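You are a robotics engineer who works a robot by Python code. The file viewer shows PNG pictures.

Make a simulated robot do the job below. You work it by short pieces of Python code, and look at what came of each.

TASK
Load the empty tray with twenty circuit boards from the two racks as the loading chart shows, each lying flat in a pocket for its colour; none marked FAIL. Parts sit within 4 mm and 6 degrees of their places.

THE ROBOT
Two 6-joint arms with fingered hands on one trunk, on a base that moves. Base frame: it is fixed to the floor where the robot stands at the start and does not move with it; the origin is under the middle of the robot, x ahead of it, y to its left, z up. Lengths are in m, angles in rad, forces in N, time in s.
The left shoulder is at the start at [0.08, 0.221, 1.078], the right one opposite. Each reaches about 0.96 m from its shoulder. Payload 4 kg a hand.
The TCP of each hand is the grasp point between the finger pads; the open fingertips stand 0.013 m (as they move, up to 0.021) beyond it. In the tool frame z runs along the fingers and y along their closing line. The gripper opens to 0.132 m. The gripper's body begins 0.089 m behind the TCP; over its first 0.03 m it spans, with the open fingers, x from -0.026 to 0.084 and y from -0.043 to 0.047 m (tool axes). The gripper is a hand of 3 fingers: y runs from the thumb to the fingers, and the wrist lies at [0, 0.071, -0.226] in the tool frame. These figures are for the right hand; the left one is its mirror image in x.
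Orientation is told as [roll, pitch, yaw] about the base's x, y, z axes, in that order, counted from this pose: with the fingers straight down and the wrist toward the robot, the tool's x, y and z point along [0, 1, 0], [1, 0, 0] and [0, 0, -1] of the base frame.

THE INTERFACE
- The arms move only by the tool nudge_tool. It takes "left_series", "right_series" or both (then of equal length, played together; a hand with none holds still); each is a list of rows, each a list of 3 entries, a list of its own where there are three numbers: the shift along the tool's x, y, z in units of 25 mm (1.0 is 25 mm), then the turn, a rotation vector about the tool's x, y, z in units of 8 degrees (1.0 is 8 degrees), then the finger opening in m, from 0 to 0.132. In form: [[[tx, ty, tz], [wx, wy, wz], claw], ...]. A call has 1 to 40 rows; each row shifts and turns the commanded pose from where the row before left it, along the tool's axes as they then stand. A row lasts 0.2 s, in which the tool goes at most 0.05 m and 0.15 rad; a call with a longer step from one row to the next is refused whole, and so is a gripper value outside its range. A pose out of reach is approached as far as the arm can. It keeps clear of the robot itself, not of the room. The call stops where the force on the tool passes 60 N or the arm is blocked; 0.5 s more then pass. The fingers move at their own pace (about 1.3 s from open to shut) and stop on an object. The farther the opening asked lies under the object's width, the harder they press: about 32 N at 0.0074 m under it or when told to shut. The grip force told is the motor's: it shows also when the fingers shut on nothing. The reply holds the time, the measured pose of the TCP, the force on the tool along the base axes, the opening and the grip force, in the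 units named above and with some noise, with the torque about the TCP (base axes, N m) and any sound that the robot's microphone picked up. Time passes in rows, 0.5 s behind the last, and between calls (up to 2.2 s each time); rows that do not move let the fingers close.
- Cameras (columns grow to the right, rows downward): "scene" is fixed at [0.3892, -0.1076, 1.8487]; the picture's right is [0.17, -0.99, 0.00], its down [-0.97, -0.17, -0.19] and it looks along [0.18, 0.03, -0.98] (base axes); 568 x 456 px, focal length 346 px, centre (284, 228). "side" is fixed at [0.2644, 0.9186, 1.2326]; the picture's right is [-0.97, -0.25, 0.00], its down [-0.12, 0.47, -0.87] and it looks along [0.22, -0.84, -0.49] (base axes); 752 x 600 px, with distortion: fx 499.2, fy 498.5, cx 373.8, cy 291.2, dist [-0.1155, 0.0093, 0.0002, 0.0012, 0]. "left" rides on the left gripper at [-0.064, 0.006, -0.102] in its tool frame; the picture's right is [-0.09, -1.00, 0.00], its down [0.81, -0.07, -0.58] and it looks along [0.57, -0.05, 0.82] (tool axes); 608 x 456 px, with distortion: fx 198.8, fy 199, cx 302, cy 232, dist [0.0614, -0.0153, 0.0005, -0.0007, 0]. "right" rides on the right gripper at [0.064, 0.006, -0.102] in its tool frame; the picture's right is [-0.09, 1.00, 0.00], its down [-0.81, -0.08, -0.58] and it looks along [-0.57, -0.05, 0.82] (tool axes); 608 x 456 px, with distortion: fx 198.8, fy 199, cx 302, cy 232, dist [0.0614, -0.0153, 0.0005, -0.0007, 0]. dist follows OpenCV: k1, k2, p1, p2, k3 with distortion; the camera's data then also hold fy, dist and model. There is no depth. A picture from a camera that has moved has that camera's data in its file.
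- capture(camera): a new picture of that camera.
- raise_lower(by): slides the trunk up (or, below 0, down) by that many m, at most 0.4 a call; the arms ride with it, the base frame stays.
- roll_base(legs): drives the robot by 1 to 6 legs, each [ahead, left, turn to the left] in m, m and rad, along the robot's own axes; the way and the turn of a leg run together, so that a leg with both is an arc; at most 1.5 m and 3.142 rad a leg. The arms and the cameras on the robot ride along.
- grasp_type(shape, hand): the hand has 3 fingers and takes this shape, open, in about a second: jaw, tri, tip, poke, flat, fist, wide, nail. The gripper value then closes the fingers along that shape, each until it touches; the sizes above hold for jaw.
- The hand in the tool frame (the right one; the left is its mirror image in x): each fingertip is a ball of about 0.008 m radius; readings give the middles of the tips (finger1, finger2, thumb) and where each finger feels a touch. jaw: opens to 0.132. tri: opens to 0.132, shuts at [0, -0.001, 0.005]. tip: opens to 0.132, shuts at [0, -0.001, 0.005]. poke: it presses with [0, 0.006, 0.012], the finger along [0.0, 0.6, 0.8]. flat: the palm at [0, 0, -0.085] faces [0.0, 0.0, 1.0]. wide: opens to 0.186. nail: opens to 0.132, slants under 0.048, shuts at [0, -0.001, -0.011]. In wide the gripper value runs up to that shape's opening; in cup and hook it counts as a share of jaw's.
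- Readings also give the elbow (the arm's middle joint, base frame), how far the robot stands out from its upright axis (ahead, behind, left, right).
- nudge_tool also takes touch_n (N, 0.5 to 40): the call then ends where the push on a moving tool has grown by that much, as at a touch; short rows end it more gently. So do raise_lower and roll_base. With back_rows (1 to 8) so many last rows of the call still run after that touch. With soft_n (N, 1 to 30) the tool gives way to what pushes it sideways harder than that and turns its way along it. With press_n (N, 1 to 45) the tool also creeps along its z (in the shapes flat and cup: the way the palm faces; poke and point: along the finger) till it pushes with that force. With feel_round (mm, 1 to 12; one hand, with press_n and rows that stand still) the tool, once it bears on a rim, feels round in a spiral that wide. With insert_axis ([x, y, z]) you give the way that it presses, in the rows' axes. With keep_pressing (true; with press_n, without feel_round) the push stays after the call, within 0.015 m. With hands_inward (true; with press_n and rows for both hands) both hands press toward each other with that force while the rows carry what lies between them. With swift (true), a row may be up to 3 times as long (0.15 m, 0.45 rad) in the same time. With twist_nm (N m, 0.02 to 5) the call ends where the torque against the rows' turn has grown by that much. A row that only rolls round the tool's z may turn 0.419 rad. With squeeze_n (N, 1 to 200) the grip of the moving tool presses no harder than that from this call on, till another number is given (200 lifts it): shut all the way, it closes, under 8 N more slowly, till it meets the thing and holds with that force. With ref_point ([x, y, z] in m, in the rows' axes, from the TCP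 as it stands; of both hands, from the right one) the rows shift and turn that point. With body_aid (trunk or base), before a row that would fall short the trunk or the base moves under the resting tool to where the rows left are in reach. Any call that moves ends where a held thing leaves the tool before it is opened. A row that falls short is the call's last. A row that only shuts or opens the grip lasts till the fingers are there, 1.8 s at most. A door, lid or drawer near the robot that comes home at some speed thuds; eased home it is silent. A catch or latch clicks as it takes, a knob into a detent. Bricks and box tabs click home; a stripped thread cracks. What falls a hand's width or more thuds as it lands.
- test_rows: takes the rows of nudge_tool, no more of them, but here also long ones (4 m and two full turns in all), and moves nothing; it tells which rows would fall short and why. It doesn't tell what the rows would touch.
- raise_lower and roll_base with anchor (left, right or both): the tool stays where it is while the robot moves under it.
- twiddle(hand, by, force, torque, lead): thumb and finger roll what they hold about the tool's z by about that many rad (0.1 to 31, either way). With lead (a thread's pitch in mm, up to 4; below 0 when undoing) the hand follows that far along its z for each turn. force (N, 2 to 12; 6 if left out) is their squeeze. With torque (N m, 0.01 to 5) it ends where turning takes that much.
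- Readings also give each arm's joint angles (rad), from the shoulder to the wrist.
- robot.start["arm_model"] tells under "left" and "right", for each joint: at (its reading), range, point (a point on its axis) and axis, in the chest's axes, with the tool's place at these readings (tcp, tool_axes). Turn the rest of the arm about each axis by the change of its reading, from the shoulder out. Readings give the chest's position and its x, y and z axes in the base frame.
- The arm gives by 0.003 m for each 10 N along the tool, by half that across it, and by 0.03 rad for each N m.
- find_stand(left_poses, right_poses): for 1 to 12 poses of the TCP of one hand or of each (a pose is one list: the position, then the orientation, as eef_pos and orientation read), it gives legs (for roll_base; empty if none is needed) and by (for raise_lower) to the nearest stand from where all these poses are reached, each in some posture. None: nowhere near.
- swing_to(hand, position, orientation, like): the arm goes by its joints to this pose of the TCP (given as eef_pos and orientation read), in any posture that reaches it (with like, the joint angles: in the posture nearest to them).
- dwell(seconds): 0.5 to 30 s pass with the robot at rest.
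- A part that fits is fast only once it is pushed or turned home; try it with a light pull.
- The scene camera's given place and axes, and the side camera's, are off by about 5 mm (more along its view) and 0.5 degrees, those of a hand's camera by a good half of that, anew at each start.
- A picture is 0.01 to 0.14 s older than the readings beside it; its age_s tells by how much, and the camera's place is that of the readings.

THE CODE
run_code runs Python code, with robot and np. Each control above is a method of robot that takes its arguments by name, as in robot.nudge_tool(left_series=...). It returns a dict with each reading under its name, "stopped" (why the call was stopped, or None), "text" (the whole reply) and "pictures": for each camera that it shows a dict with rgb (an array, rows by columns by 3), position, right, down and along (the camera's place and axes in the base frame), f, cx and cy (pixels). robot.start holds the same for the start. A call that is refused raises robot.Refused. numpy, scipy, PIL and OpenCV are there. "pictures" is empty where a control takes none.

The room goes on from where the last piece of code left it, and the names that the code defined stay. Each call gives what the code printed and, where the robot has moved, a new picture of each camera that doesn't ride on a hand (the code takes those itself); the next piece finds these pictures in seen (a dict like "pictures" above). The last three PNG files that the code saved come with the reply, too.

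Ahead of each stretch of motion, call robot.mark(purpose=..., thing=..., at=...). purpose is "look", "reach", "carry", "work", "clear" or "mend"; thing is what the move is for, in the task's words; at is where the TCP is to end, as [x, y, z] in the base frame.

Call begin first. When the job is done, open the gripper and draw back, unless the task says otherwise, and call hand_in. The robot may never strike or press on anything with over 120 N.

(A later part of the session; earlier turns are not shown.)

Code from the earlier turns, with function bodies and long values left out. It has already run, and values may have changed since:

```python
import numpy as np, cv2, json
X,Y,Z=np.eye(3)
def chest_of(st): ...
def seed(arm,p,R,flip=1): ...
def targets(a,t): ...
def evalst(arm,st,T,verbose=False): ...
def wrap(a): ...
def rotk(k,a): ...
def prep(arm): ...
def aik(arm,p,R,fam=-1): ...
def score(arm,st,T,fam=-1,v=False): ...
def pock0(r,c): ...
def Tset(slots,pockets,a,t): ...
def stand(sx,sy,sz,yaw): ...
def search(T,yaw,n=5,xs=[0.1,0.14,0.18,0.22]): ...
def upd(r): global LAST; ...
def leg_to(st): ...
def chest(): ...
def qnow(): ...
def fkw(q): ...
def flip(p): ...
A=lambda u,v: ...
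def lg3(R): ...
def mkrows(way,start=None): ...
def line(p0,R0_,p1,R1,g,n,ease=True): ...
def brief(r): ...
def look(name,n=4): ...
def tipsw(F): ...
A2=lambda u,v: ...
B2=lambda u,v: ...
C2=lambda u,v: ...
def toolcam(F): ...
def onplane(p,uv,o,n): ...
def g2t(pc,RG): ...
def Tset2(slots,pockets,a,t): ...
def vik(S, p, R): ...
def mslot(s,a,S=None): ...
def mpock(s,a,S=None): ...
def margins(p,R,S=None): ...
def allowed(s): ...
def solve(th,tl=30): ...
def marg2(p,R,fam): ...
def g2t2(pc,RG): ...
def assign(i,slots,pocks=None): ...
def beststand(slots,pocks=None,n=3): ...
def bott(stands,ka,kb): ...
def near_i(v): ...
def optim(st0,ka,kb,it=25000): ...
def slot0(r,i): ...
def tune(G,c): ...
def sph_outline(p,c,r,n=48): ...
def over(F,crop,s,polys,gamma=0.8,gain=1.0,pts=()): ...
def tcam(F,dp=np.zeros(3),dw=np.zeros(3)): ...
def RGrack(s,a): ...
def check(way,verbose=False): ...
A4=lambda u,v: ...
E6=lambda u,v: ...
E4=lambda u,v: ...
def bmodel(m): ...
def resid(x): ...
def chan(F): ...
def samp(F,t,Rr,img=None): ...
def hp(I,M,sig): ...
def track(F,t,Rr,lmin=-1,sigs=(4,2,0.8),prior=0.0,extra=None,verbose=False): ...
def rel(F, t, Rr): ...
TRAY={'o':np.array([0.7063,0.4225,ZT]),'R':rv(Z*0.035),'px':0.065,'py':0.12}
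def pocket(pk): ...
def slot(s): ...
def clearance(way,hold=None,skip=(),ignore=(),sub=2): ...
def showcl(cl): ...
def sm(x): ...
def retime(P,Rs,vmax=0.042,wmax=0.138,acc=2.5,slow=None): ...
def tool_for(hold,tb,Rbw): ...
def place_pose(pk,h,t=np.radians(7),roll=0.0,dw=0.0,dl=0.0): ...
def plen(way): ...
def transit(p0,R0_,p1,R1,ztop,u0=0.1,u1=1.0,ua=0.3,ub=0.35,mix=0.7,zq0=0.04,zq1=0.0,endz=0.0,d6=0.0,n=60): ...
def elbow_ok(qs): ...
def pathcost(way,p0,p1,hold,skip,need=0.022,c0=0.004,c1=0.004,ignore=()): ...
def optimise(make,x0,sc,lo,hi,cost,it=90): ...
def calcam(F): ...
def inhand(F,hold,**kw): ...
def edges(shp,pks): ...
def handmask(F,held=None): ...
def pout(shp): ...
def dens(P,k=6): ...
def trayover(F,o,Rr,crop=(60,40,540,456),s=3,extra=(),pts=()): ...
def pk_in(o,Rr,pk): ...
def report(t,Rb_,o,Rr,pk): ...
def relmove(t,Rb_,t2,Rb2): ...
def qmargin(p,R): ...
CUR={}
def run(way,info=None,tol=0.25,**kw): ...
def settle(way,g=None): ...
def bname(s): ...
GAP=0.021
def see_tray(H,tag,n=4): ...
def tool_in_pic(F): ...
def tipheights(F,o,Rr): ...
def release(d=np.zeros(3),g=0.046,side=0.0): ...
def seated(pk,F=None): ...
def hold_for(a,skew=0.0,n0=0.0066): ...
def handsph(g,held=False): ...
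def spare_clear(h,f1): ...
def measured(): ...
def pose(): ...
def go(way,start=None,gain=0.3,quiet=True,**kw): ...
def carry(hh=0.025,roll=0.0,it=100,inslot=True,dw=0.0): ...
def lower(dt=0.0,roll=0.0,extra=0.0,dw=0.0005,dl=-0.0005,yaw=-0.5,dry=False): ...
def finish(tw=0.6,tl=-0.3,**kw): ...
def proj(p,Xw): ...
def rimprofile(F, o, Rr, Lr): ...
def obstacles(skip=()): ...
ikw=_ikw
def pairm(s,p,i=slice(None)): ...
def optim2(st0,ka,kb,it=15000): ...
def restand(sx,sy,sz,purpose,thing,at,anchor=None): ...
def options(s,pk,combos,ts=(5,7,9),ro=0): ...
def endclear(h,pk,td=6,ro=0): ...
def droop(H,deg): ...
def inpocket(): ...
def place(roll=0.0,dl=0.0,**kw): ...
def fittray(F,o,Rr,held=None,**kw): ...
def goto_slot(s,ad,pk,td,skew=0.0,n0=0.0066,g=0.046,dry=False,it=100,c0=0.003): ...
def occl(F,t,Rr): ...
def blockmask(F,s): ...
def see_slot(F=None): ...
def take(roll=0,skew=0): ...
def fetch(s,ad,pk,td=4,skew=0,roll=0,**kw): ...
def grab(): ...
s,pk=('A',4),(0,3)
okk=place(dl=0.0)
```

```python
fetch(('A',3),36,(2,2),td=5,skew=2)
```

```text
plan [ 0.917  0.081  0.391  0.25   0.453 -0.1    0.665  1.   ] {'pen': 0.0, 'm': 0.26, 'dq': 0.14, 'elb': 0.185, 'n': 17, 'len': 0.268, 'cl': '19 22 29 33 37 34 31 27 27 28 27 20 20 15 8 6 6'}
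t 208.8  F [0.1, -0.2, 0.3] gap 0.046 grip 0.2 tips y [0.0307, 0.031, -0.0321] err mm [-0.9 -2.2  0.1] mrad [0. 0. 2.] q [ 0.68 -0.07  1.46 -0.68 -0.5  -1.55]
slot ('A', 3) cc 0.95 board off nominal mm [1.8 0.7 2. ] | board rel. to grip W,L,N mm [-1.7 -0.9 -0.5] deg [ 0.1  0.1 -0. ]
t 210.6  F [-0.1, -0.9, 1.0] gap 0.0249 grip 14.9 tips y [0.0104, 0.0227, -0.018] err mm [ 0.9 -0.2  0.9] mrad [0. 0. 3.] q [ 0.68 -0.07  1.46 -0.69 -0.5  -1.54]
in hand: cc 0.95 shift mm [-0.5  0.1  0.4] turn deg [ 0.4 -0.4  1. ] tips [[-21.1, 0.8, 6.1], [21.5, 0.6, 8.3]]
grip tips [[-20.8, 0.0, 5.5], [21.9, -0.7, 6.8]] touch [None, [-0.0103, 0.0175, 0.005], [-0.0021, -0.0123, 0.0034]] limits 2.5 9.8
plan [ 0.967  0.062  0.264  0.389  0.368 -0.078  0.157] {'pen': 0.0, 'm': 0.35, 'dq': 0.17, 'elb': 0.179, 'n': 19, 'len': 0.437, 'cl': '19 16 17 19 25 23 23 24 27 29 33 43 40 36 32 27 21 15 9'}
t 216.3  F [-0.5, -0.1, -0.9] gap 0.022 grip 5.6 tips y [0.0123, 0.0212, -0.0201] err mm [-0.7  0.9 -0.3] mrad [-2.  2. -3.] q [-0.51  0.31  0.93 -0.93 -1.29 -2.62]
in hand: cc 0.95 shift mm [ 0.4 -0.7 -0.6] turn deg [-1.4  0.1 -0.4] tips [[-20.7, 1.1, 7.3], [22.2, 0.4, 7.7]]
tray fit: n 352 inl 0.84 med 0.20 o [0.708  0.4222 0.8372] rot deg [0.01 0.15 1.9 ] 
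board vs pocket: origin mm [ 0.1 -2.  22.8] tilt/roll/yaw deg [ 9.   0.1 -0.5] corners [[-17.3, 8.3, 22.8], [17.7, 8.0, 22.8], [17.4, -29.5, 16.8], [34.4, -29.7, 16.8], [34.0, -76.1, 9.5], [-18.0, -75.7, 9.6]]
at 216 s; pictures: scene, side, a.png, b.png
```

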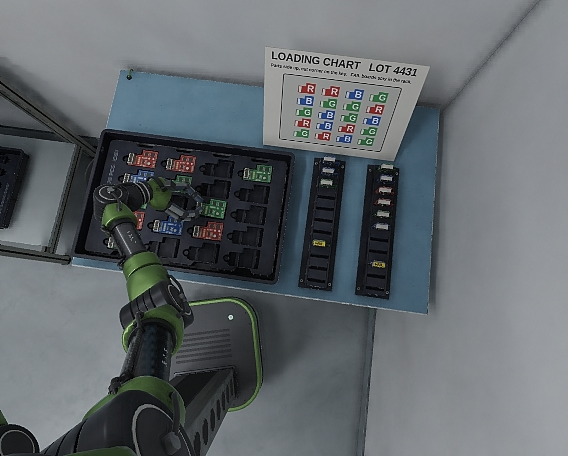

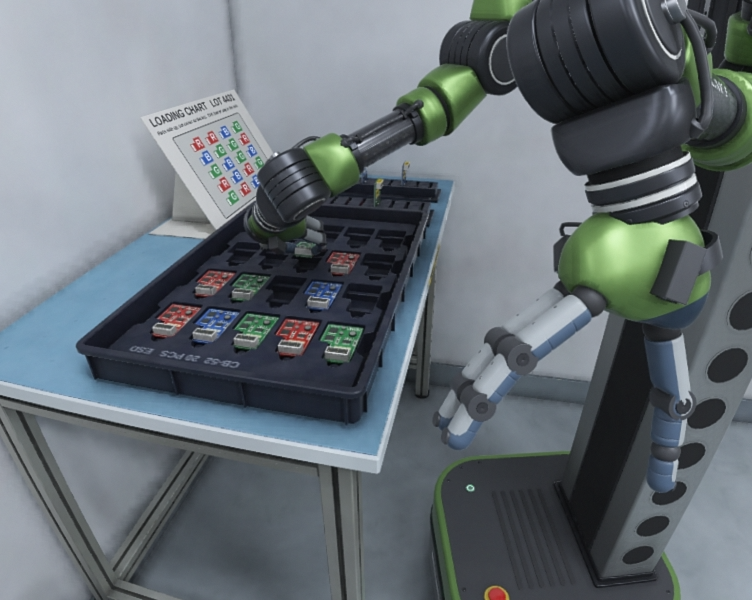

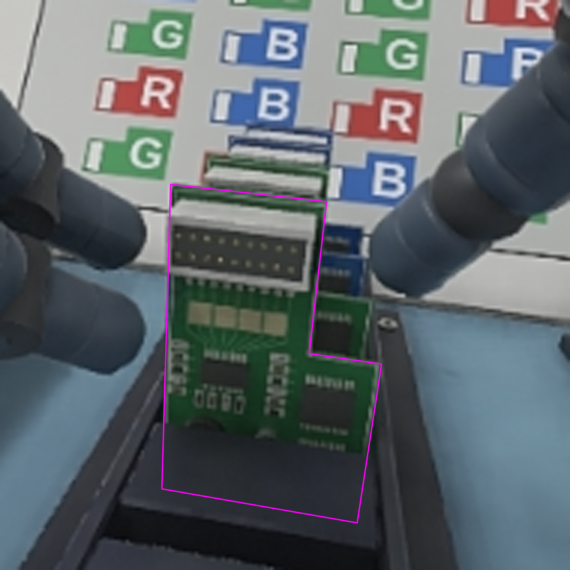

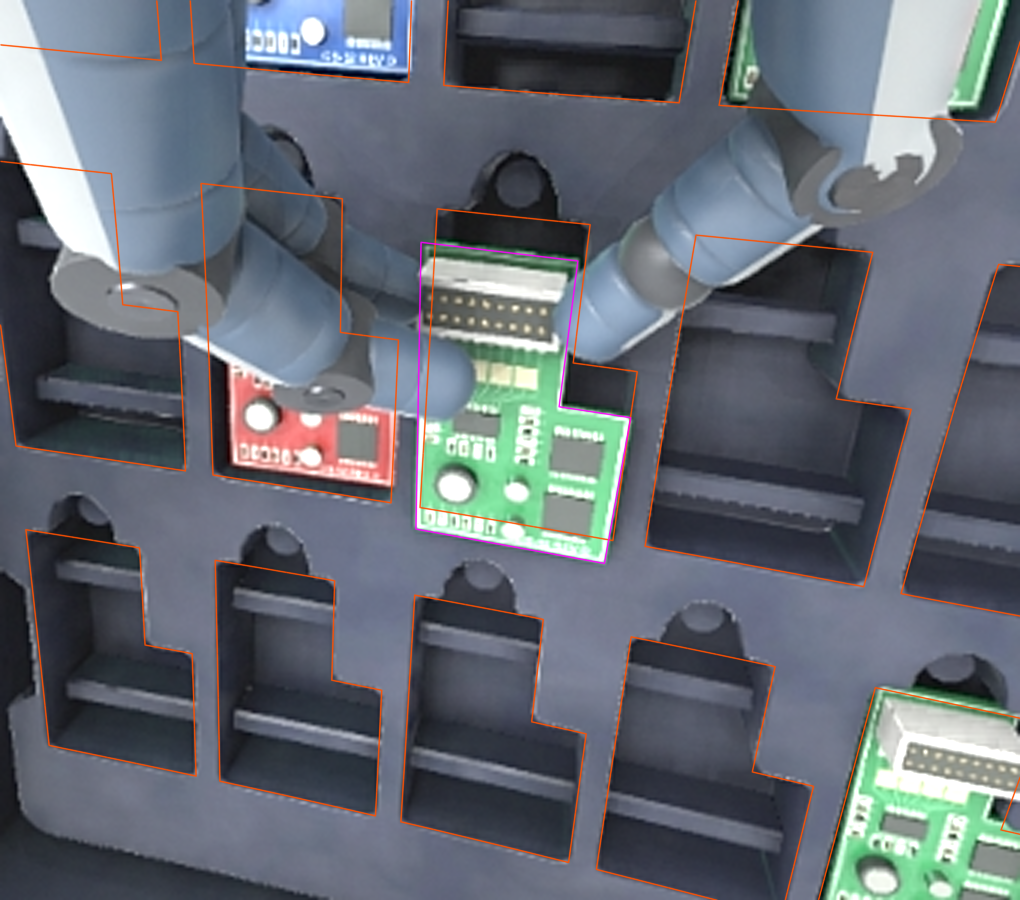

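```python
okk=place(dl=0.0005); print(okk)
```

```text
move mm [  0.4   2.8 -19.8] turn [ 0.  -0.1 -0.2] final h 2.9 tilt 6.9
t 218.0  F [-0.1, 0.3, -0.4] gap 0.0222 grip 7.1 tips y [0.0151, 0.0222, -0.0201] err mm [-0.2 -0.8 -0.2] mrad [-4.  2.  2.] q [-0.51  0.36  0.79 -0.95 -1.23 -2.54]
in hand: cc 0.94 shift mm [-0.  -0.5  0.1] turn deg [-2.7 -0.1 -0.2] tips [[-21.6, 0.9, 7.7], [22.3, 0.6, 7.6]]
tray fit: n 357 inl 0.85 med 0.21 o [0.7066 0.4217 0.8371] rot deg [0.08 0.25 1.89] 
board vs pocket: origin mm [ 1.4 -0.1  2.6] tilt/roll/yaw deg [ 6.3  0.  -0.7] corners [[-16.0, 10.3, 2.1], [19.0, 9.8, 2.1], [18.5, -27.9, -2.0], [35.5, -28.1, -2.0], [34.9, -74.9, -7.2], [-17.1, -74.2, -7.1]]
gaps mm [3.9 2.8 0.9 1.4 1.3 1.8 2.  2.4 2.4]
t 219.9  F [1.0, 0.0, -0.4] gap 0.0467 grip 0.0 tips y [0.0314, 0.0314, -0.0329] err mm [0.7 0.4 0.3] mrad [-1.  3.  1.] q [-0.51  0.34  0.85 -0.94 -1.26 -2.58]
tray fit: n 368 inl 0.84 med 0.21 o [0.7085 0.4212 0.8388] rot deg [0.12 0.21 1.91] 
board vs pocket: origin mm [ 1.2 -0.  -4.9] tilt/roll/yaw deg [ 0.1 -0.2  0.2] corners [[-16.4, 9.9, -6.5], [18.6, 10.0, -6.4], [18.8, -28.0, -6.4], [35.8, -27.9, -6.4], [36.0, -74.9, -6.4], [-16.0, -75.1, -6.6]]
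SEATED (2, 2) cc 0.94
True
at 220 s; pictures: scene, side, c.png
```

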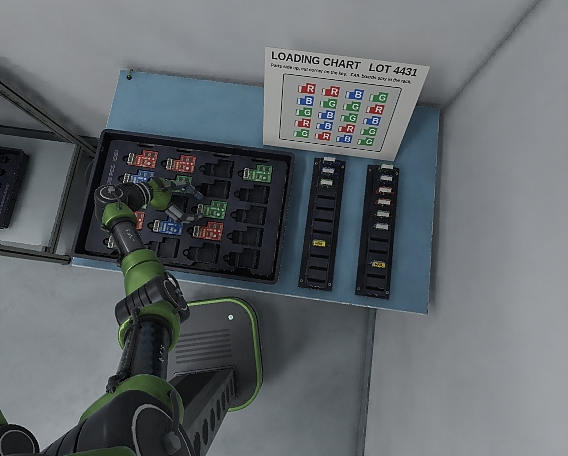

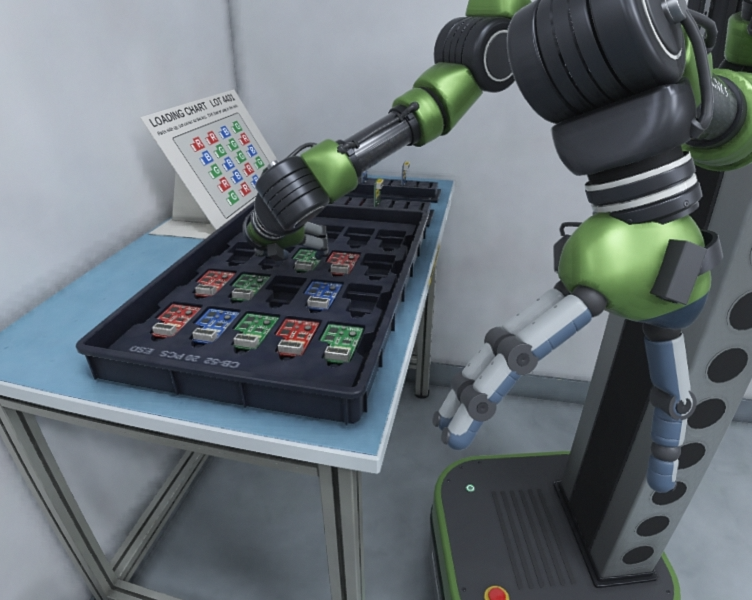

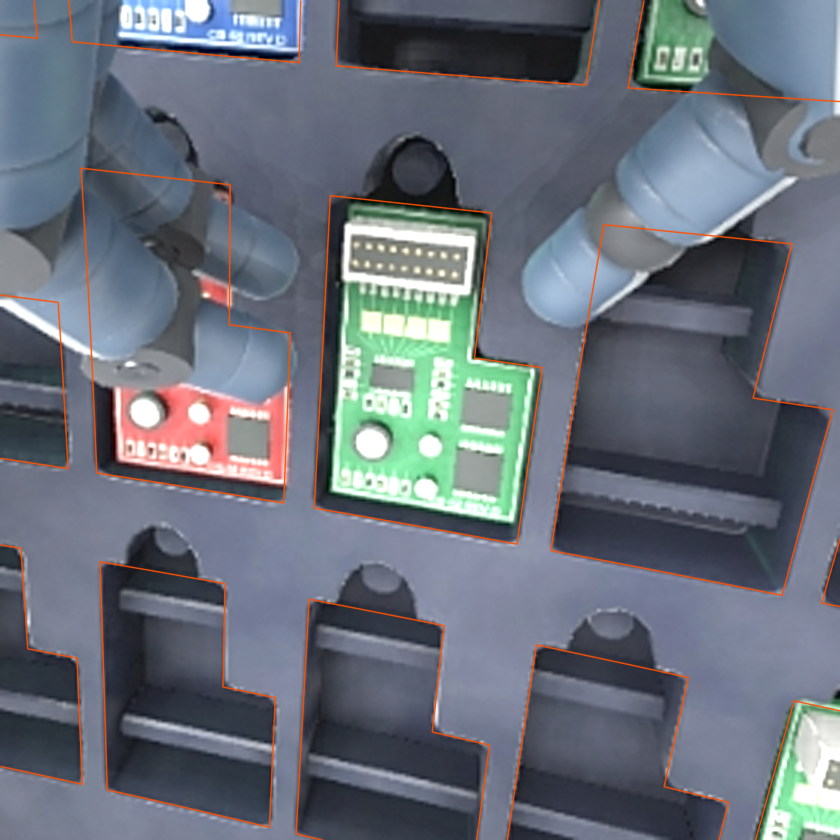

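```python
fetch(('A',2),44,(1,2),td=5,skew=2)
```

```text
plan [ 0.926  0.04   0.435  0.134  0.    -0.1    0.     0.978] {'pen': 0.0, 'm': 0.288, 'dq': 0.21, 'elb': 0.189, 'n': 18, 'len': 0.39, 'cl': '14 16 23 26 30 34 37 41 45 41 34 28 27 24 17 10 5 6'}
t 225.0  F [0.5, 0.6, -0.1] gap 0.0461 grip 0.1 tips y [0.0314, 0.0314, -0.0326] err mm [ 0.3  0.3 -0.9] mrad [-2. -2. -3.] q [ 0.66 -0.01  1.32 -1.   -0.36 -1.14]
slot ('A', 2) cc 0.94 board off nominal mm [0.6 0.2 0.3] | board rel. to grip W,L,N mm [-1.2 -0.6 -1.1] deg [-0.3  0.2  0. ]
t 227.0  F [1.1, -0.9, 1.3] gap 0.0247 grip 15.2 tips y [0.0091, 0.0221, -0.0192] err mm [-0.5 -0.2  1.1] mrad [-1. -1. -0.] q [ 0.66 -0.01  1.32 -1.01 -0.36 -1.13]
in hand: cc 0.94 shift mm [-0.4  0.4  1.2] turn deg [ 0.6 -0.1  0.8] tips [[-20.6, 0.3, 5.1], [22.5, 0.8, 7.9]]
grip tips [[-20.9, -0.3, 4.7], [21.8, -0.9, 6.1]] touch [None, [-0.0093, 0.0168, 0.0051], [-0.0016, -0.0121, 0.0025]] limits 2.5 9.8
plan [0.967 0.111 0.287 0.442 0.017 0.192 0.03 ] {'pen': 0.0, 'm': 0.318, 'dq': 0.22, 'elb': 0.184, 'n': 19, 'len': 0.435, 'cl': '19 14 15 21 24 24 26 27 30 38 34 30 27 24 21 17 14 11 9'}
t 232.8  F [0.1, 0.1, -1.0] gap 0.0219 grip 5.4 tips y [0.0114, 0.0215, -0.0198] err mm [ 0.4 -0.7  0.1] mrad [-1.  0.  5.] q [-0.38  0.4   0.87 -0.85 -1.12 -2.67]
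in hand: cc 0.95 shift mm [ 0.2 -0.3 -0.2] turn deg [-0.5  0.   0. ] tips [[-20.7, 0.4, 7.1], [22.2, 0.3, 7.4]]
tray fit: n 329 inl 0.88 med 0.17 o [0.7058 0.4232 0.838 ] rot deg [0.07 0.3  1.92] 
board vs pocket: origin mm [ 0.5 -1.8 23.7] tilt/roll/yaw deg [10.  -0.2  0.4] corners [[-17.0, 8.2, 23.8], [18.0, 8.4, 24.0], [18.2, -29.0, 17.4], [35.2, -28.9, 17.5], [35.5, -75.2, 9.3], [-16.5, -75.5, 9.1]]
at 233 s; pictures: scene, side, a.png, b.png
```

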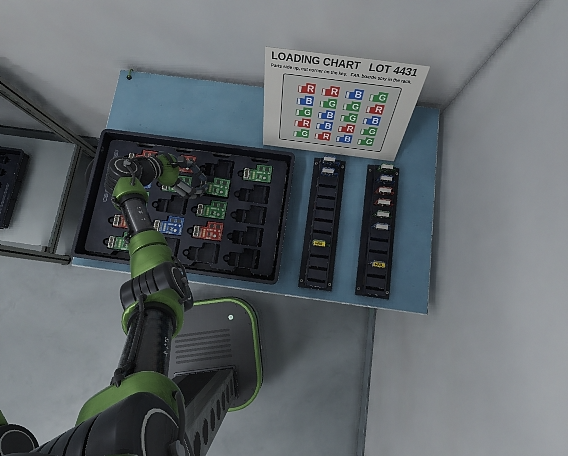

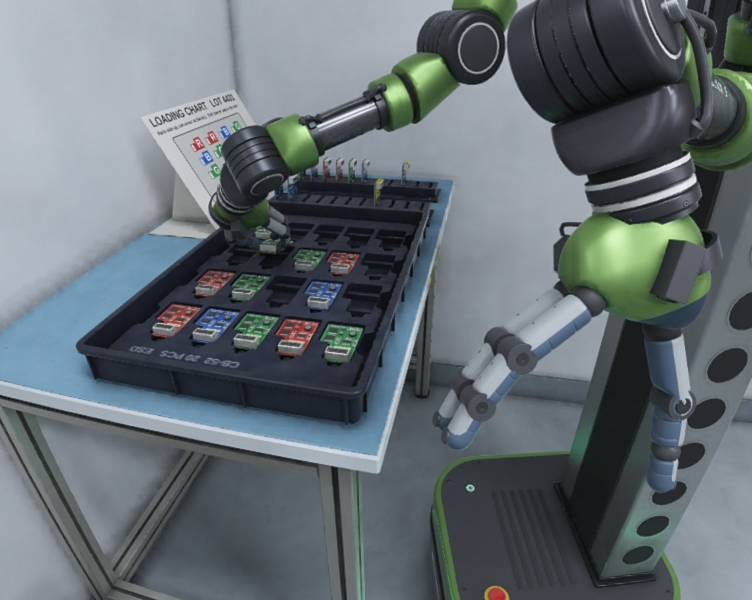

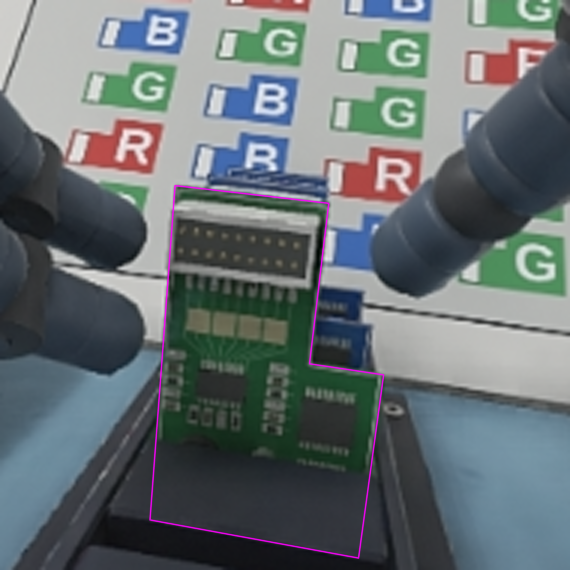

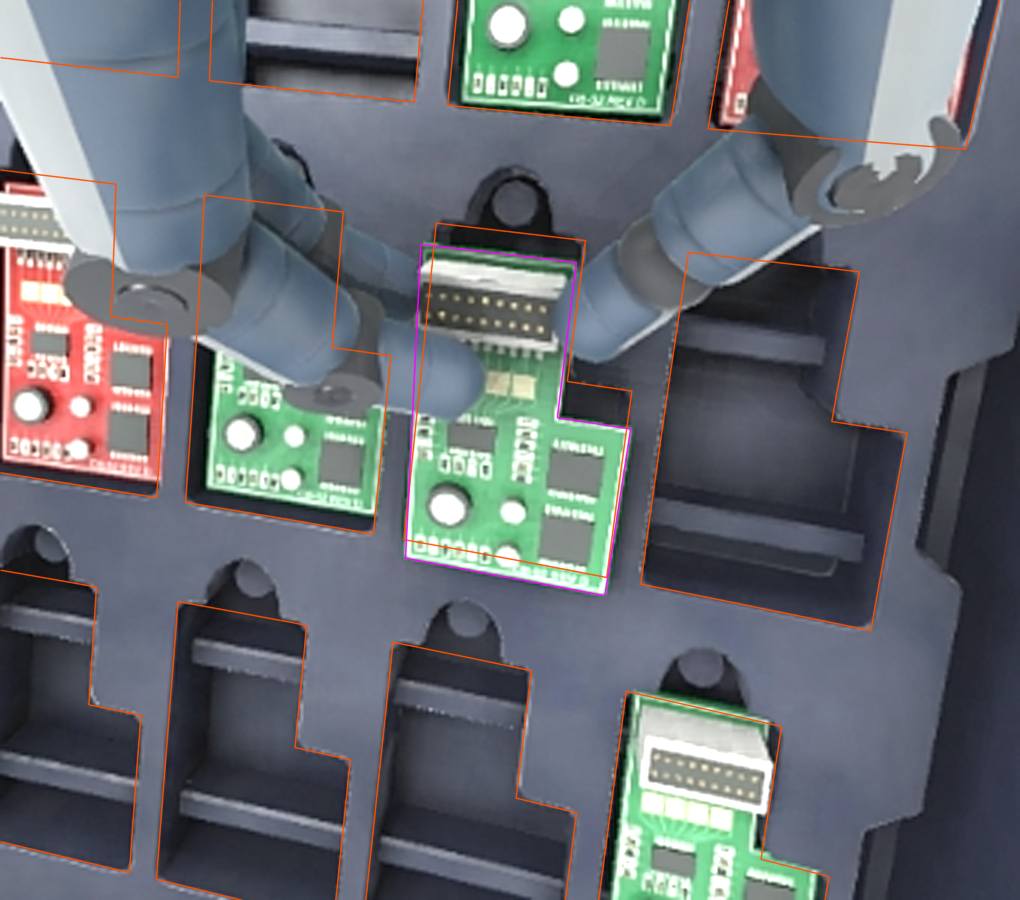

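```python
okk=place(dl=0.0002); print(okk)
```

```text
move mm [  0.    2.3 -20.5] turn [-0.   0.3 -1. ] final h 3.2 tilt 7.2
t 234.4  F [0.9, 0.2, -0.3] gap 0.0227 grip 7.4 tips y [0.013, 0.02, -0.0198] err mm [ 0.5  0.1 -0.5] mrad [-2. -5.  1.] q [-0.38  0.46  0.7  -0.89 -1.06 -2.57]
in hand: cc 0.94 shift mm [ 0.4 -0.4  0.2] turn deg [-3.   0.1 -0.2] tips [[-19.8, 0.4, 5.6], [21.8, 0.4, 7.3]]
tray fit: n 332 inl 0.87 med 0.19 o [0.7077 0.4234 0.8383] rot deg [-0.    0.16  1.97] 
board vs pocket: origin mm [1.  0.5 3.2] tilt/roll/yaw deg [ 7.  -0.1 -1.1] corners [[-16.3, 10.9, 2.8], [18.7, 10.3, 2.8], [18.0, -27.4, -1.8], [35.0, -27.8, -1.8], [34.1, -74.4, -7.5], [-17.9, -73.4, -7.5]]
gaps mm [3.6 2.  1.2 1.9 1.8 2.7 1.3 2.  2.8]
t 236.4  F [0.1, -0.4, 0.2] gap 0.0471 grip 0.1 tips y [0.03, 0.0303, -0.0331] err mm [-0.6 -0.1 -0.1] mrad [-2. -5.  2.] q [-0.38  0.44  0.77 -0.87 -1.09 -2.6 ]
tray fit: n 325 inl 0.89 med 0.20 o [0.7072 0.4216 0.837 ] rot deg [-0.04  0.24  1.87] 
board vs pocket: origin mm [ 0.9  0.8 -4.8] tilt/roll/yaw deg [ 0.2  0.  -0. ] corners [[-16.6, 10.8, -6.3], [18.4, 10.8, -6.3], [18.4, -27.2, -6.5], [35.4, -27.2, -6.5], [35.3, -74.2, -6.7], [-16.7, -74.2, -6.7]]
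SEATED (1, 2) cc 0.94
True
at 236 s; pictures: scene, side, c.png
```

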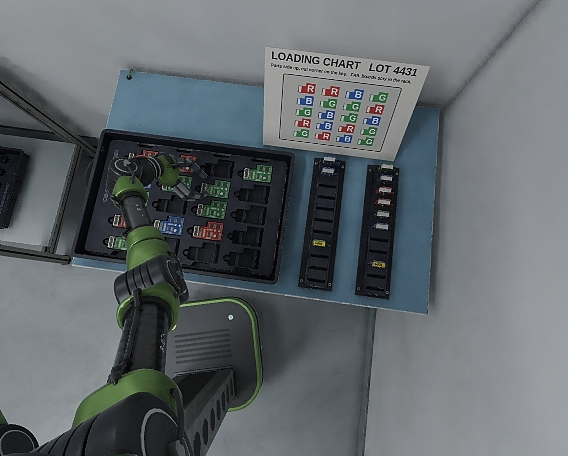

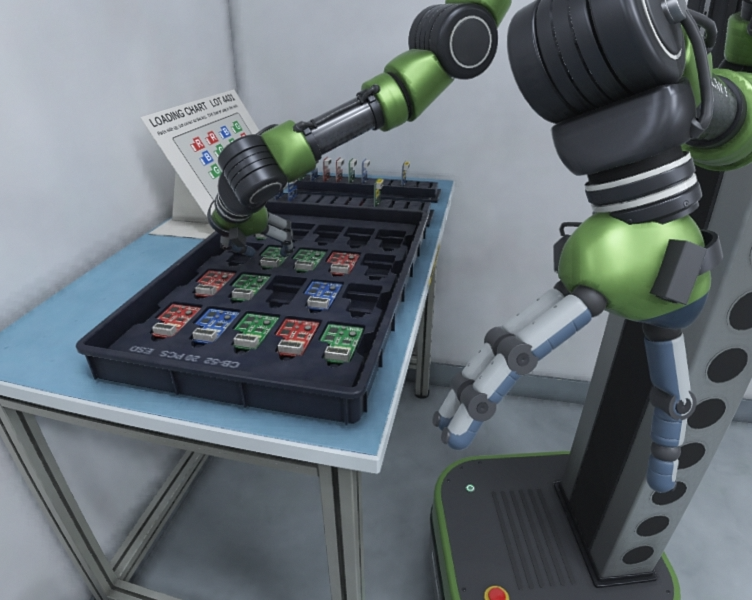

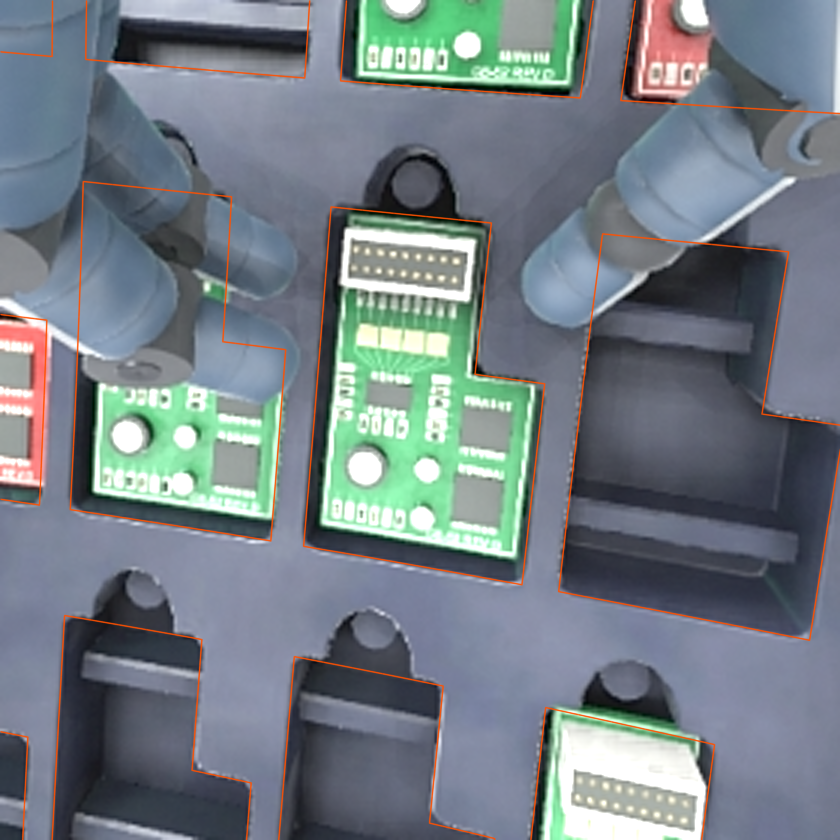

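```python
options(('A',1),(2,1),[(48,2),(50,2),(52,2),(52,3)]); options(('A',0),(0,2),[(50,3),(52,3),(54,3),(56,3)])
for a_,sk in ((52,3),(54,3),(56,3)): print(a_,sk,endclear(hold_for(np.radians(a_),np.radians(sk)),(0,2),6,0))
way,info=goto_slot(('A',1),50,(2,1),6,skew=2,dry=True); print(np.array([ikw(w[0],w[1]) for w in way]).round(2))
```

```text
('A', 1) (2, 1) a 48 skew 2 slot 0.23 pocket {5: 0.22, 7: 0.29, 9: 0.34}
('A', 1) (2, 1) a 50 skew 2 slot 0.21 pocket {5: 0.29, 7: 0.34, 9: 0.39}
('A', 1) (2, 1) a 52 skew 2 slot 0.2 pocket {5: 0.34, 7: 0.39, 9: 0.43}
('A', 1) (2, 1) a 52 skew 3 slot 0.23 pocket {5: 0.35, 7: 0.39, 9: 0.43}
('A', 0) (0, 2) a 50 skew 3 slot 0.26 pocket {5: 0.1, 7: 0.19, 9: 0.25}
('A', 0) (0, 2) a 52 skew 3 slot 0.26 pocket {5: 0.19, 7: 0.25, 9: 0.28}
('A', 0) (0, 2) a 54 skew 3 slot 0.26 pocket {5: 0.25, 7: 0.27, 9: 0.25}
('A', 0) (0, 2) a 56 skew 3 slot 0.25 pocket {5: 0.27, 7: 0.25, 9: 0.22}
52 3 [(16.1, (14, (1, 2))), (15.7, (13, (1, 2)))]
54 3 [(16.3, (14, (1, 2))), (15.8, (13, (1, 2)))]
56 3 [(16.4, (14, (1, 2))), (15.9, (13, (1, 2)))]
plan [0.923 0.046 0.394 0.32  1.    0.4   0.438 0.854] {'pen': 0.082, 'm': 0.231, 'dq': 0.25, 'elb': 0.231, 'n': 19, 'len': 0.409, 'cl': '25 27 31 36 42 45 47 50 51 50 50 52 55 53 39 30 13 5 6'}
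[[-0.37  0.41  0.86 -0.84 -1.13 -2.66]
 [-0.34  0.37  0.96 -0.83 -1.14 -2.62]
 [-0.29  0.34  1.04 -0.82 -1.14 -2.55]
 [-0.25  0.31  1.11 -0.82 -1.13 -2.48]
 [-0.2   0.28  1.18 -0.81 -1.11 -2.4 ]
 [-0.16  0.25  1.23 -0.8  -1.09 -2.32]
 [-0.11  0.22  1.28 -0.8  -1.07 -2.23]
 [-0.06  0.2   1.33 -0.79 -1.04 -2.14]
 [-0.01  0.17  1.36 -0.79 -1.   -2.05]
 [ 0.04  0.15  1.39 -0.78 -0.96 -1.96]
 [ 0.1   0.13  1.41 -0.78 -0.92 -1.86]
 [ 0.16  0.11  1.43 -0.78 -0.86 -1.75]
 [ 0.22  0.09  1.43 -0.79 -0.8  -1.64]
 [ 0.29  0.07  1.43 -0.81 -0.72 -1.53]
 [ 0.38  0.06  1.41 -0.84 -0.63 -1.4 ]
 [ 0.47  0.05  1.37 -0.92 -0.52 -1.25]
 [ 0.56  0.05  1.31 -1.05 -0.41 -1.06]
 [ 0.63  0.06  1.23 -1.27 -0.33 -0.81]
 [ 0.64  0.07  1.15 -1.45 -0.31 -0.63]]
at 236 s; pictures: none, as the robot has not moved
```

```python
fetch(('A',1),48,(2,1),td=6,skew=3)
```

```text
plan [ 0.915  0.228  0.1    0.399  0.416 -0.079  0.233  1.   ] {'pen': 0.0, 'm': 0.274, 'dq': 0.22, 'elb': 0.226, 'n': 18, 'len': 0.396, 'cl': '14 15 23 26 30 33 36 37 44 43 31 23 23 19 18 15 7 6'}
t 241.2  F [0.7, 1.1, -0.2] gap 0.0469 grip 0.0 tips y [0.03, 0.0303, -0.0331] err mm [-0.1 -0.6 -0.4] mrad [-3.  3. -3.] q [ 0.62  0.07  1.18 -1.3  -0.36 -0.79]
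slot ('A', 1) cc 0.93 board off nominal mm [2.  1.8 0.3] | board rel. to grip W,L,N mm [-2.2 -0.1 -0.6] deg [ 0.1  0.1 -0.1]
t 243.3  F [2.2, -0.7, 0.9] gap 0.0257 grip 15.0 tips y [0.0102, 0.0228, -0.0173] err mm [ 0.3 -1.4  1.5] mrad [-4.  2.  1.] q [ 0.62  0.07  1.18 -1.3  -0.37 -0.78]
in hand: cc 0.91 shift mm [-0.8 -0.1  0.7] turn deg [ 0.6 -0.2  1. ] tips [[-21.0, 1.3, 5.5], [21.2, -0.4, 9.0]]
grip tips [[-20.5, 0.2, 4.9], [22.1, -0.5, 6.9]] touch [None, [-0.01, 0.018, 0.0051], [-0.0005, -0.0117, 0.0032]] limits 2.5 9.8
plan [0.981 0.174 0.364 0.501 0.172 0.19  0.177] {'pen': 0.034, 'm': 0.301, 'dq': 0.23, 'elb': 0.19, 'n': 20, 'len': 0.587, 'cl': '19 15 14 23 39 40 42 53 61 57 52 48 43 39 31 24 19 19 13 8'}
t 249.0  F [-0.3, -0.3, 0.3] gap 0.023 grip 8.9 tips y [0.0135, 0.022, -0.0203] err mm [-0.2 -0.1  0.2] mrad [ 1. -3.  3.] q [-0.62  0.47  0.79 -0.81 -1.22 -2.45]
in hand: cc 0.94 shift mm [0.1 0.1 0.9] turn deg [ 1.2  1.  -0.6] tips [[-21.2, 0.6, 6.1], [22.7, 0.4, 6.9]]
tray fit: n 292 inl 0.80 med 0.26 o [0.7081 0.4217 0.8369] rot deg [0.02 0.32 1.89] 
board vs pocket: origin mm [ 0.8 -0.9 24.6] tilt/roll/yaw deg [12.9  0.7 -0.4] corners [[-16.7, 9.3, 25.5], [18.3, 9.1, 25.0], [18.0, -27.9, 16.6], [35.0, -28.0, 16.4], [34.6, -73.9, 5.9], [-17.4, -73.6, 6.6]]
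at 249 s; pictures: scene, side, a.png, b.png
```

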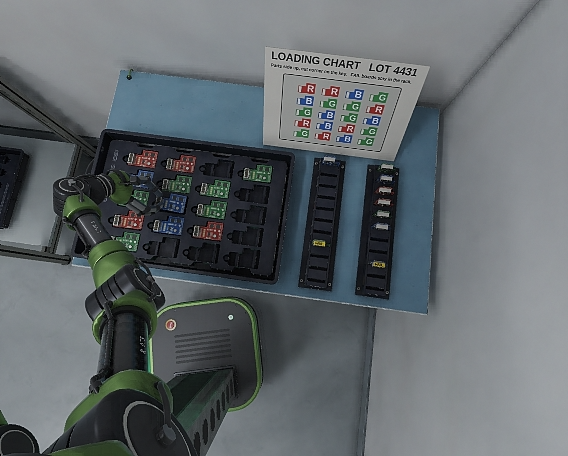

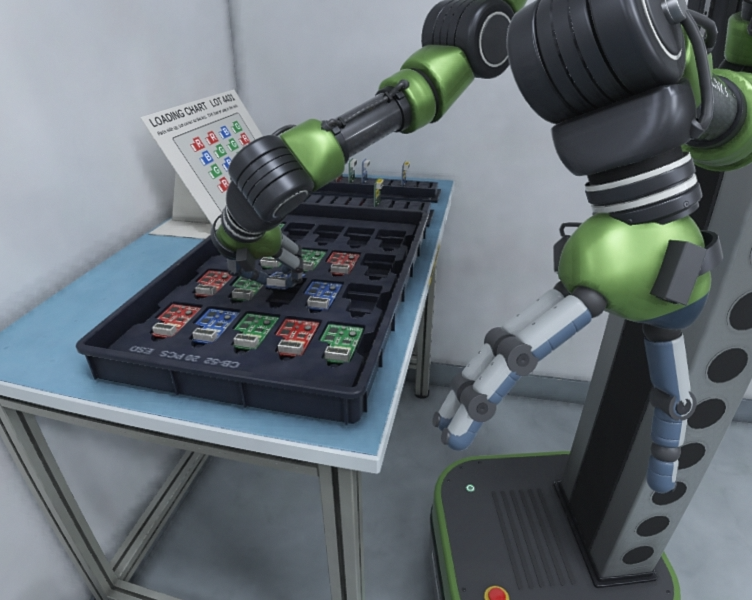

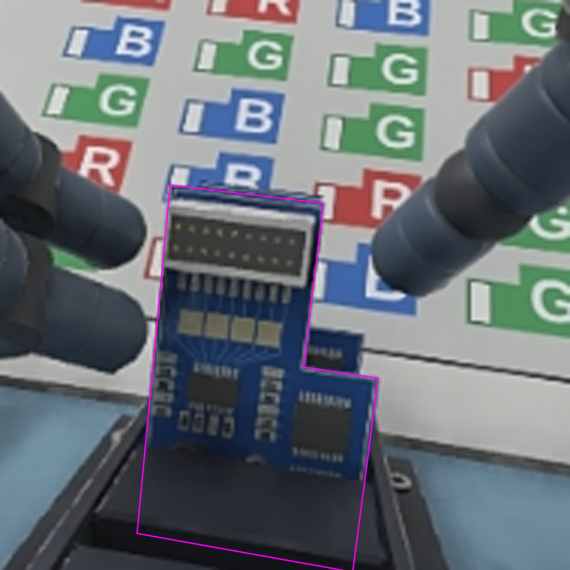

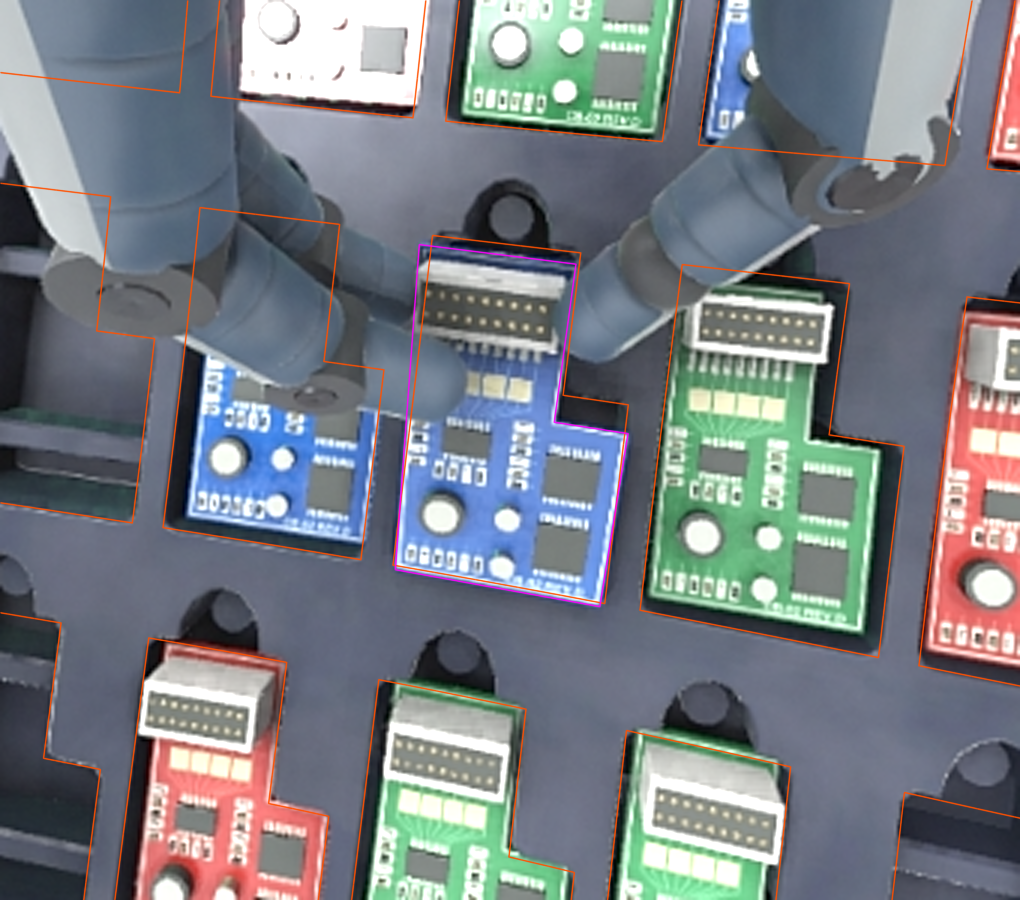

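```python
okk=place(dl=0.0,dt=-1.0); print(okk)
```

```text
move mm [ -0.4   1.4 -19.3] turn [-1.  -0.7 -0.4] final h 5.1 tilt 8.8
t 250.5  F [0.2, 1.1, -0.9] gap 0.023 grip 8.5 tips y [0.0131, 0.022, -0.0203] err mm [-0.6 -0.2  0.7] mrad [4. 1. 1.] q [-0.63  0.54  0.6  -0.86 -1.16 -2.34]
in hand: cc 0.93 shift mm [-0.3 -0.4 -0. ] turn deg [-3.  -0.6  0.2] tips [[-20.8, 0.7, 6.4], [23.0, 0.4, 6.7]]
tray fit: n 257 inl 0.76 med 0.24 o [0.7073 0.4219 0.8373] rot deg [-0.01  0.14  1.96] 
board vs pocket: origin mm [ 0.3 -0.2  5.4] tilt/roll/yaw deg [ 8.9 -0.4 -0.6] corners [[-17.0, 10.2, 5.3], [18.0, 9.8, 5.5], [17.6, -27.8, -0.4], [34.6, -28.0, -0.3], [34.1, -74.4, -7.6], [-17.9, -73.8, -8.0]]
gaps mm [2.8 2.  1.9 2.3 2.2 2.7 2.1 2.3 2.8]
t 252.4  F [-0.6, 0.7, -0.5] gap 0.0458 grip 0.0 tips y [0.0307, 0.031, -0.0324] err mm [0.4 1.1 1.3] mrad [4. 1. 1.] q [-0.63  0.51  0.68 -0.84 -1.19 -2.38]
tray fit: n 277 inl 0.75 med 0.26 o [0.707  0.4228 0.8374] rot deg [0.07 0.25 2.07] 
board vs pocket: origin mm [ 0.4  0.2 -5. ] tilt/roll/yaw deg [0.1 0.1 0.2] corners [[-17.1, 10.2, -6.5], [17.9, 10.3, -6.6], [18.0, -27.7, -6.7], [35.0, -27.7, -6.7], [35.2, -74.7, -6.8], [-16.8, -74.8, -6.7]]
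SEATED (2, 1) cc 0.92
True
at 252 s; pictures: scene, side, c.png
```

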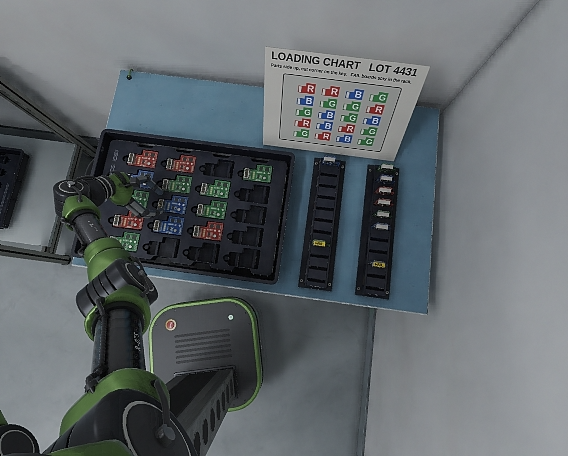

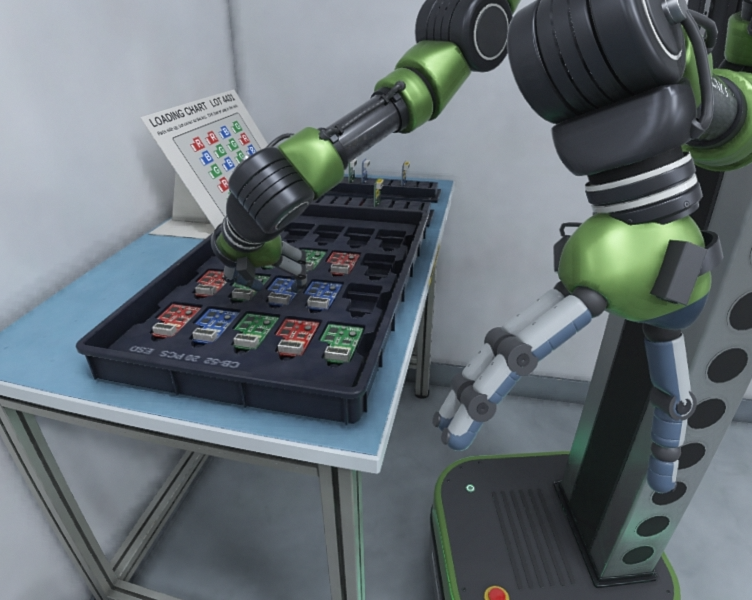

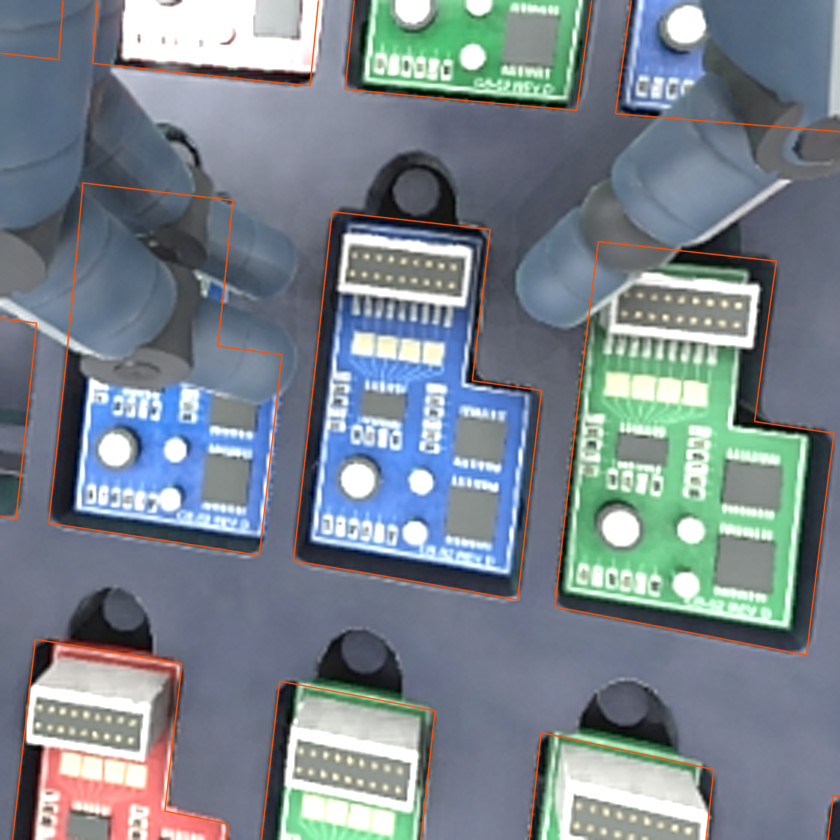

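```python
way,info=goto_slot(('A',0),53,(0,2),6,skew=3,dry=True,it=150); print([(round(float(d*1000)),w) for d,w in clearance(way)]); print(np.array([ikw(w[0],w[1]) for w in way]).round(2)[-6:])
pg,Rg_=way[-1][:2]
print([(round(float(d*1000)),w) for d,w in clearance([(pg+z*Z,Rg_,GAP) for z in (0,0.03,0.06,0.09,0.12)],CUR['h'],ignore=('rackA',('A',0)))])
```

```text
plan [0.931 0.059 0.482 0.1   0.833 0.4   0.596 0.98 ] {'pen': 0.0, 'm': 0.279, 'dq': 0.22, 'elb': 0.248, 'n': 20, 'len': 0.559, 'cl': '16 16 21 27 30 32 35 34 35 41 43 44 44 38 34 32 26 12 6 6'}
[(16, (24, (1, 1))), (16, (12, (2, 1))), (21, (12, (2, 1))), (27, (12, 'insert')), (30, (12, 'insert')), (32, (12, 'insert')), (35, (12, 'insert')), (34, (0, (1, 2))), (35, (0, (1, 2))), (41, (0, (1, 2))), (43, (0, 'insert')), (44, (24, 'rim far')), (44, (12, 'rim far')), (38, (0, 'rim far')), (34, (0, 'rim far')), (32, (0, 'rim far')), (26, (0, 'rim right')), (12, (24, ('A', 0))), (6, (24, ('A', 0))), (6, (12, ('A', 0)))]
[[ 0.27  0.1   1.3  -1.07 -0.64 -1.07]
 [ 0.36  0.11  1.26 -1.13 -0.56 -0.96]
 [ 0.45  0.11  1.22 -1.22 -0.48 -0.84]
 [ 0.53  0.13  1.16 -1.36 -0.41 -0.68]
 [ 0.6   0.15  1.08 -1.57 -0.36 -0.47]
 [ 0.6   0.18  0.99 -1.74 -0.36 -0.28]]
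[(7, ('board', 'table')), (22, ('board', 'table')), (52, ('board', 'table')), (73, ('board', 'chart')), (87, ('board', 'chart'))]
at 252 s; pictures: none, as the robot has not moved
```

```python
fetch(('A',0),53,(0,2),td=5,skew=3,it=150)
```

```text
plan [0.924 0.215 0.111 0.125 0.335 0.053 0.344 0.949] {'pen': 0.136, 'm': 0.275, 'dq': 0.27, 'elb': 0.224, 'n': 19, 'len': 0.552, 'cl': '16 16 22 24 25 24 23 26 34 35 31 35 39 29 20 21 12 5 6'}
t 257.6  F [-0.2, 0.0, 0.2] gap 0.046 grip 0.1 tips y [0.0307, 0.031, -0.0324] err mm [-2.9 -0.4  0. ] mrad [-0.  2. -0.] q [ 0.61  0.17  1.01 -1.7  -0.36 -0.32]
slot ('A', 0) cc 0.92 board off nominal mm [2.2 1.5 0.8] | board rel. to grip W,L,N mm [-1.9 -0.7 -2.4] deg [ 0.1 -0.2  0. ]
t 259.4  F [0.6, -0.5, 2.0] gap 0.0255 grip 14.6 tips y [0.0103, 0.023, -0.0179] err mm [ 0.9 -0.5  0.6] mrad [-0.  2.  2.] q [ 0.6   0.18  1.   -1.71 -0.36 -0.32]
in hand: cc 0.90 shift mm [-0.9 -0.6  1.5] turn deg [ 0.3 -0.5  0.7] tips [[-20.9, 1.0, 5.4], [21.8, 0.7, 8.0]]
grip tips [[-20.4, 0.6, 4.1], [22.3, 0.1, 6.0]] touch [None, [-0.0103, 0.0187, 0.005], [-0.0016, -0.0118, 0.0023]] limits 2.5 9.8
plan [0.999 0.153 0.343 0.139 0.    0.148 0.789] {'pen': 0.253, 'm': 0.284, 'dq': 0.3, 'elb': 0.229, 'n': 20, 'len': 0.467, 'cl': '24 40 61 72 50 36 31 30 31 33 38 36 33 28 26 25 25 25 19 9'}
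Traceback (most recent call last):
  File "code78", line 40, in fetch
    goto_slot(s,ad,pk,td,skew=skew,**kw); take(roll,skew)
                                          ~~~~^^^^^^^^^^^
  File "code78", line 38, in take
    carry(roll=np.radians(roll),hh=0.0245+roll*0.0008)
    ~~~~~^^^^^^^^^^^^^^^^^^^^^^^^^^^^^^^^^^^^^^^^^^^^^
  File "code63", line 19, in carry
    run(settle(way),info,squeeze_n=15); return see_tray(droop(H,3),'h')
    ~~~^^^^^^^^^^^^^^^^^^^^^^^^^^^^^^^
  File "code52", line 7, in run
    assert info is None or info['pen']<tol,'plan not clean'
           ^^^^^^^^^^^^^^^^^^^^^^^^^^^^^^^
AssertionError: plan not clean
at 259 s; pictures: scene, side, a.png
```

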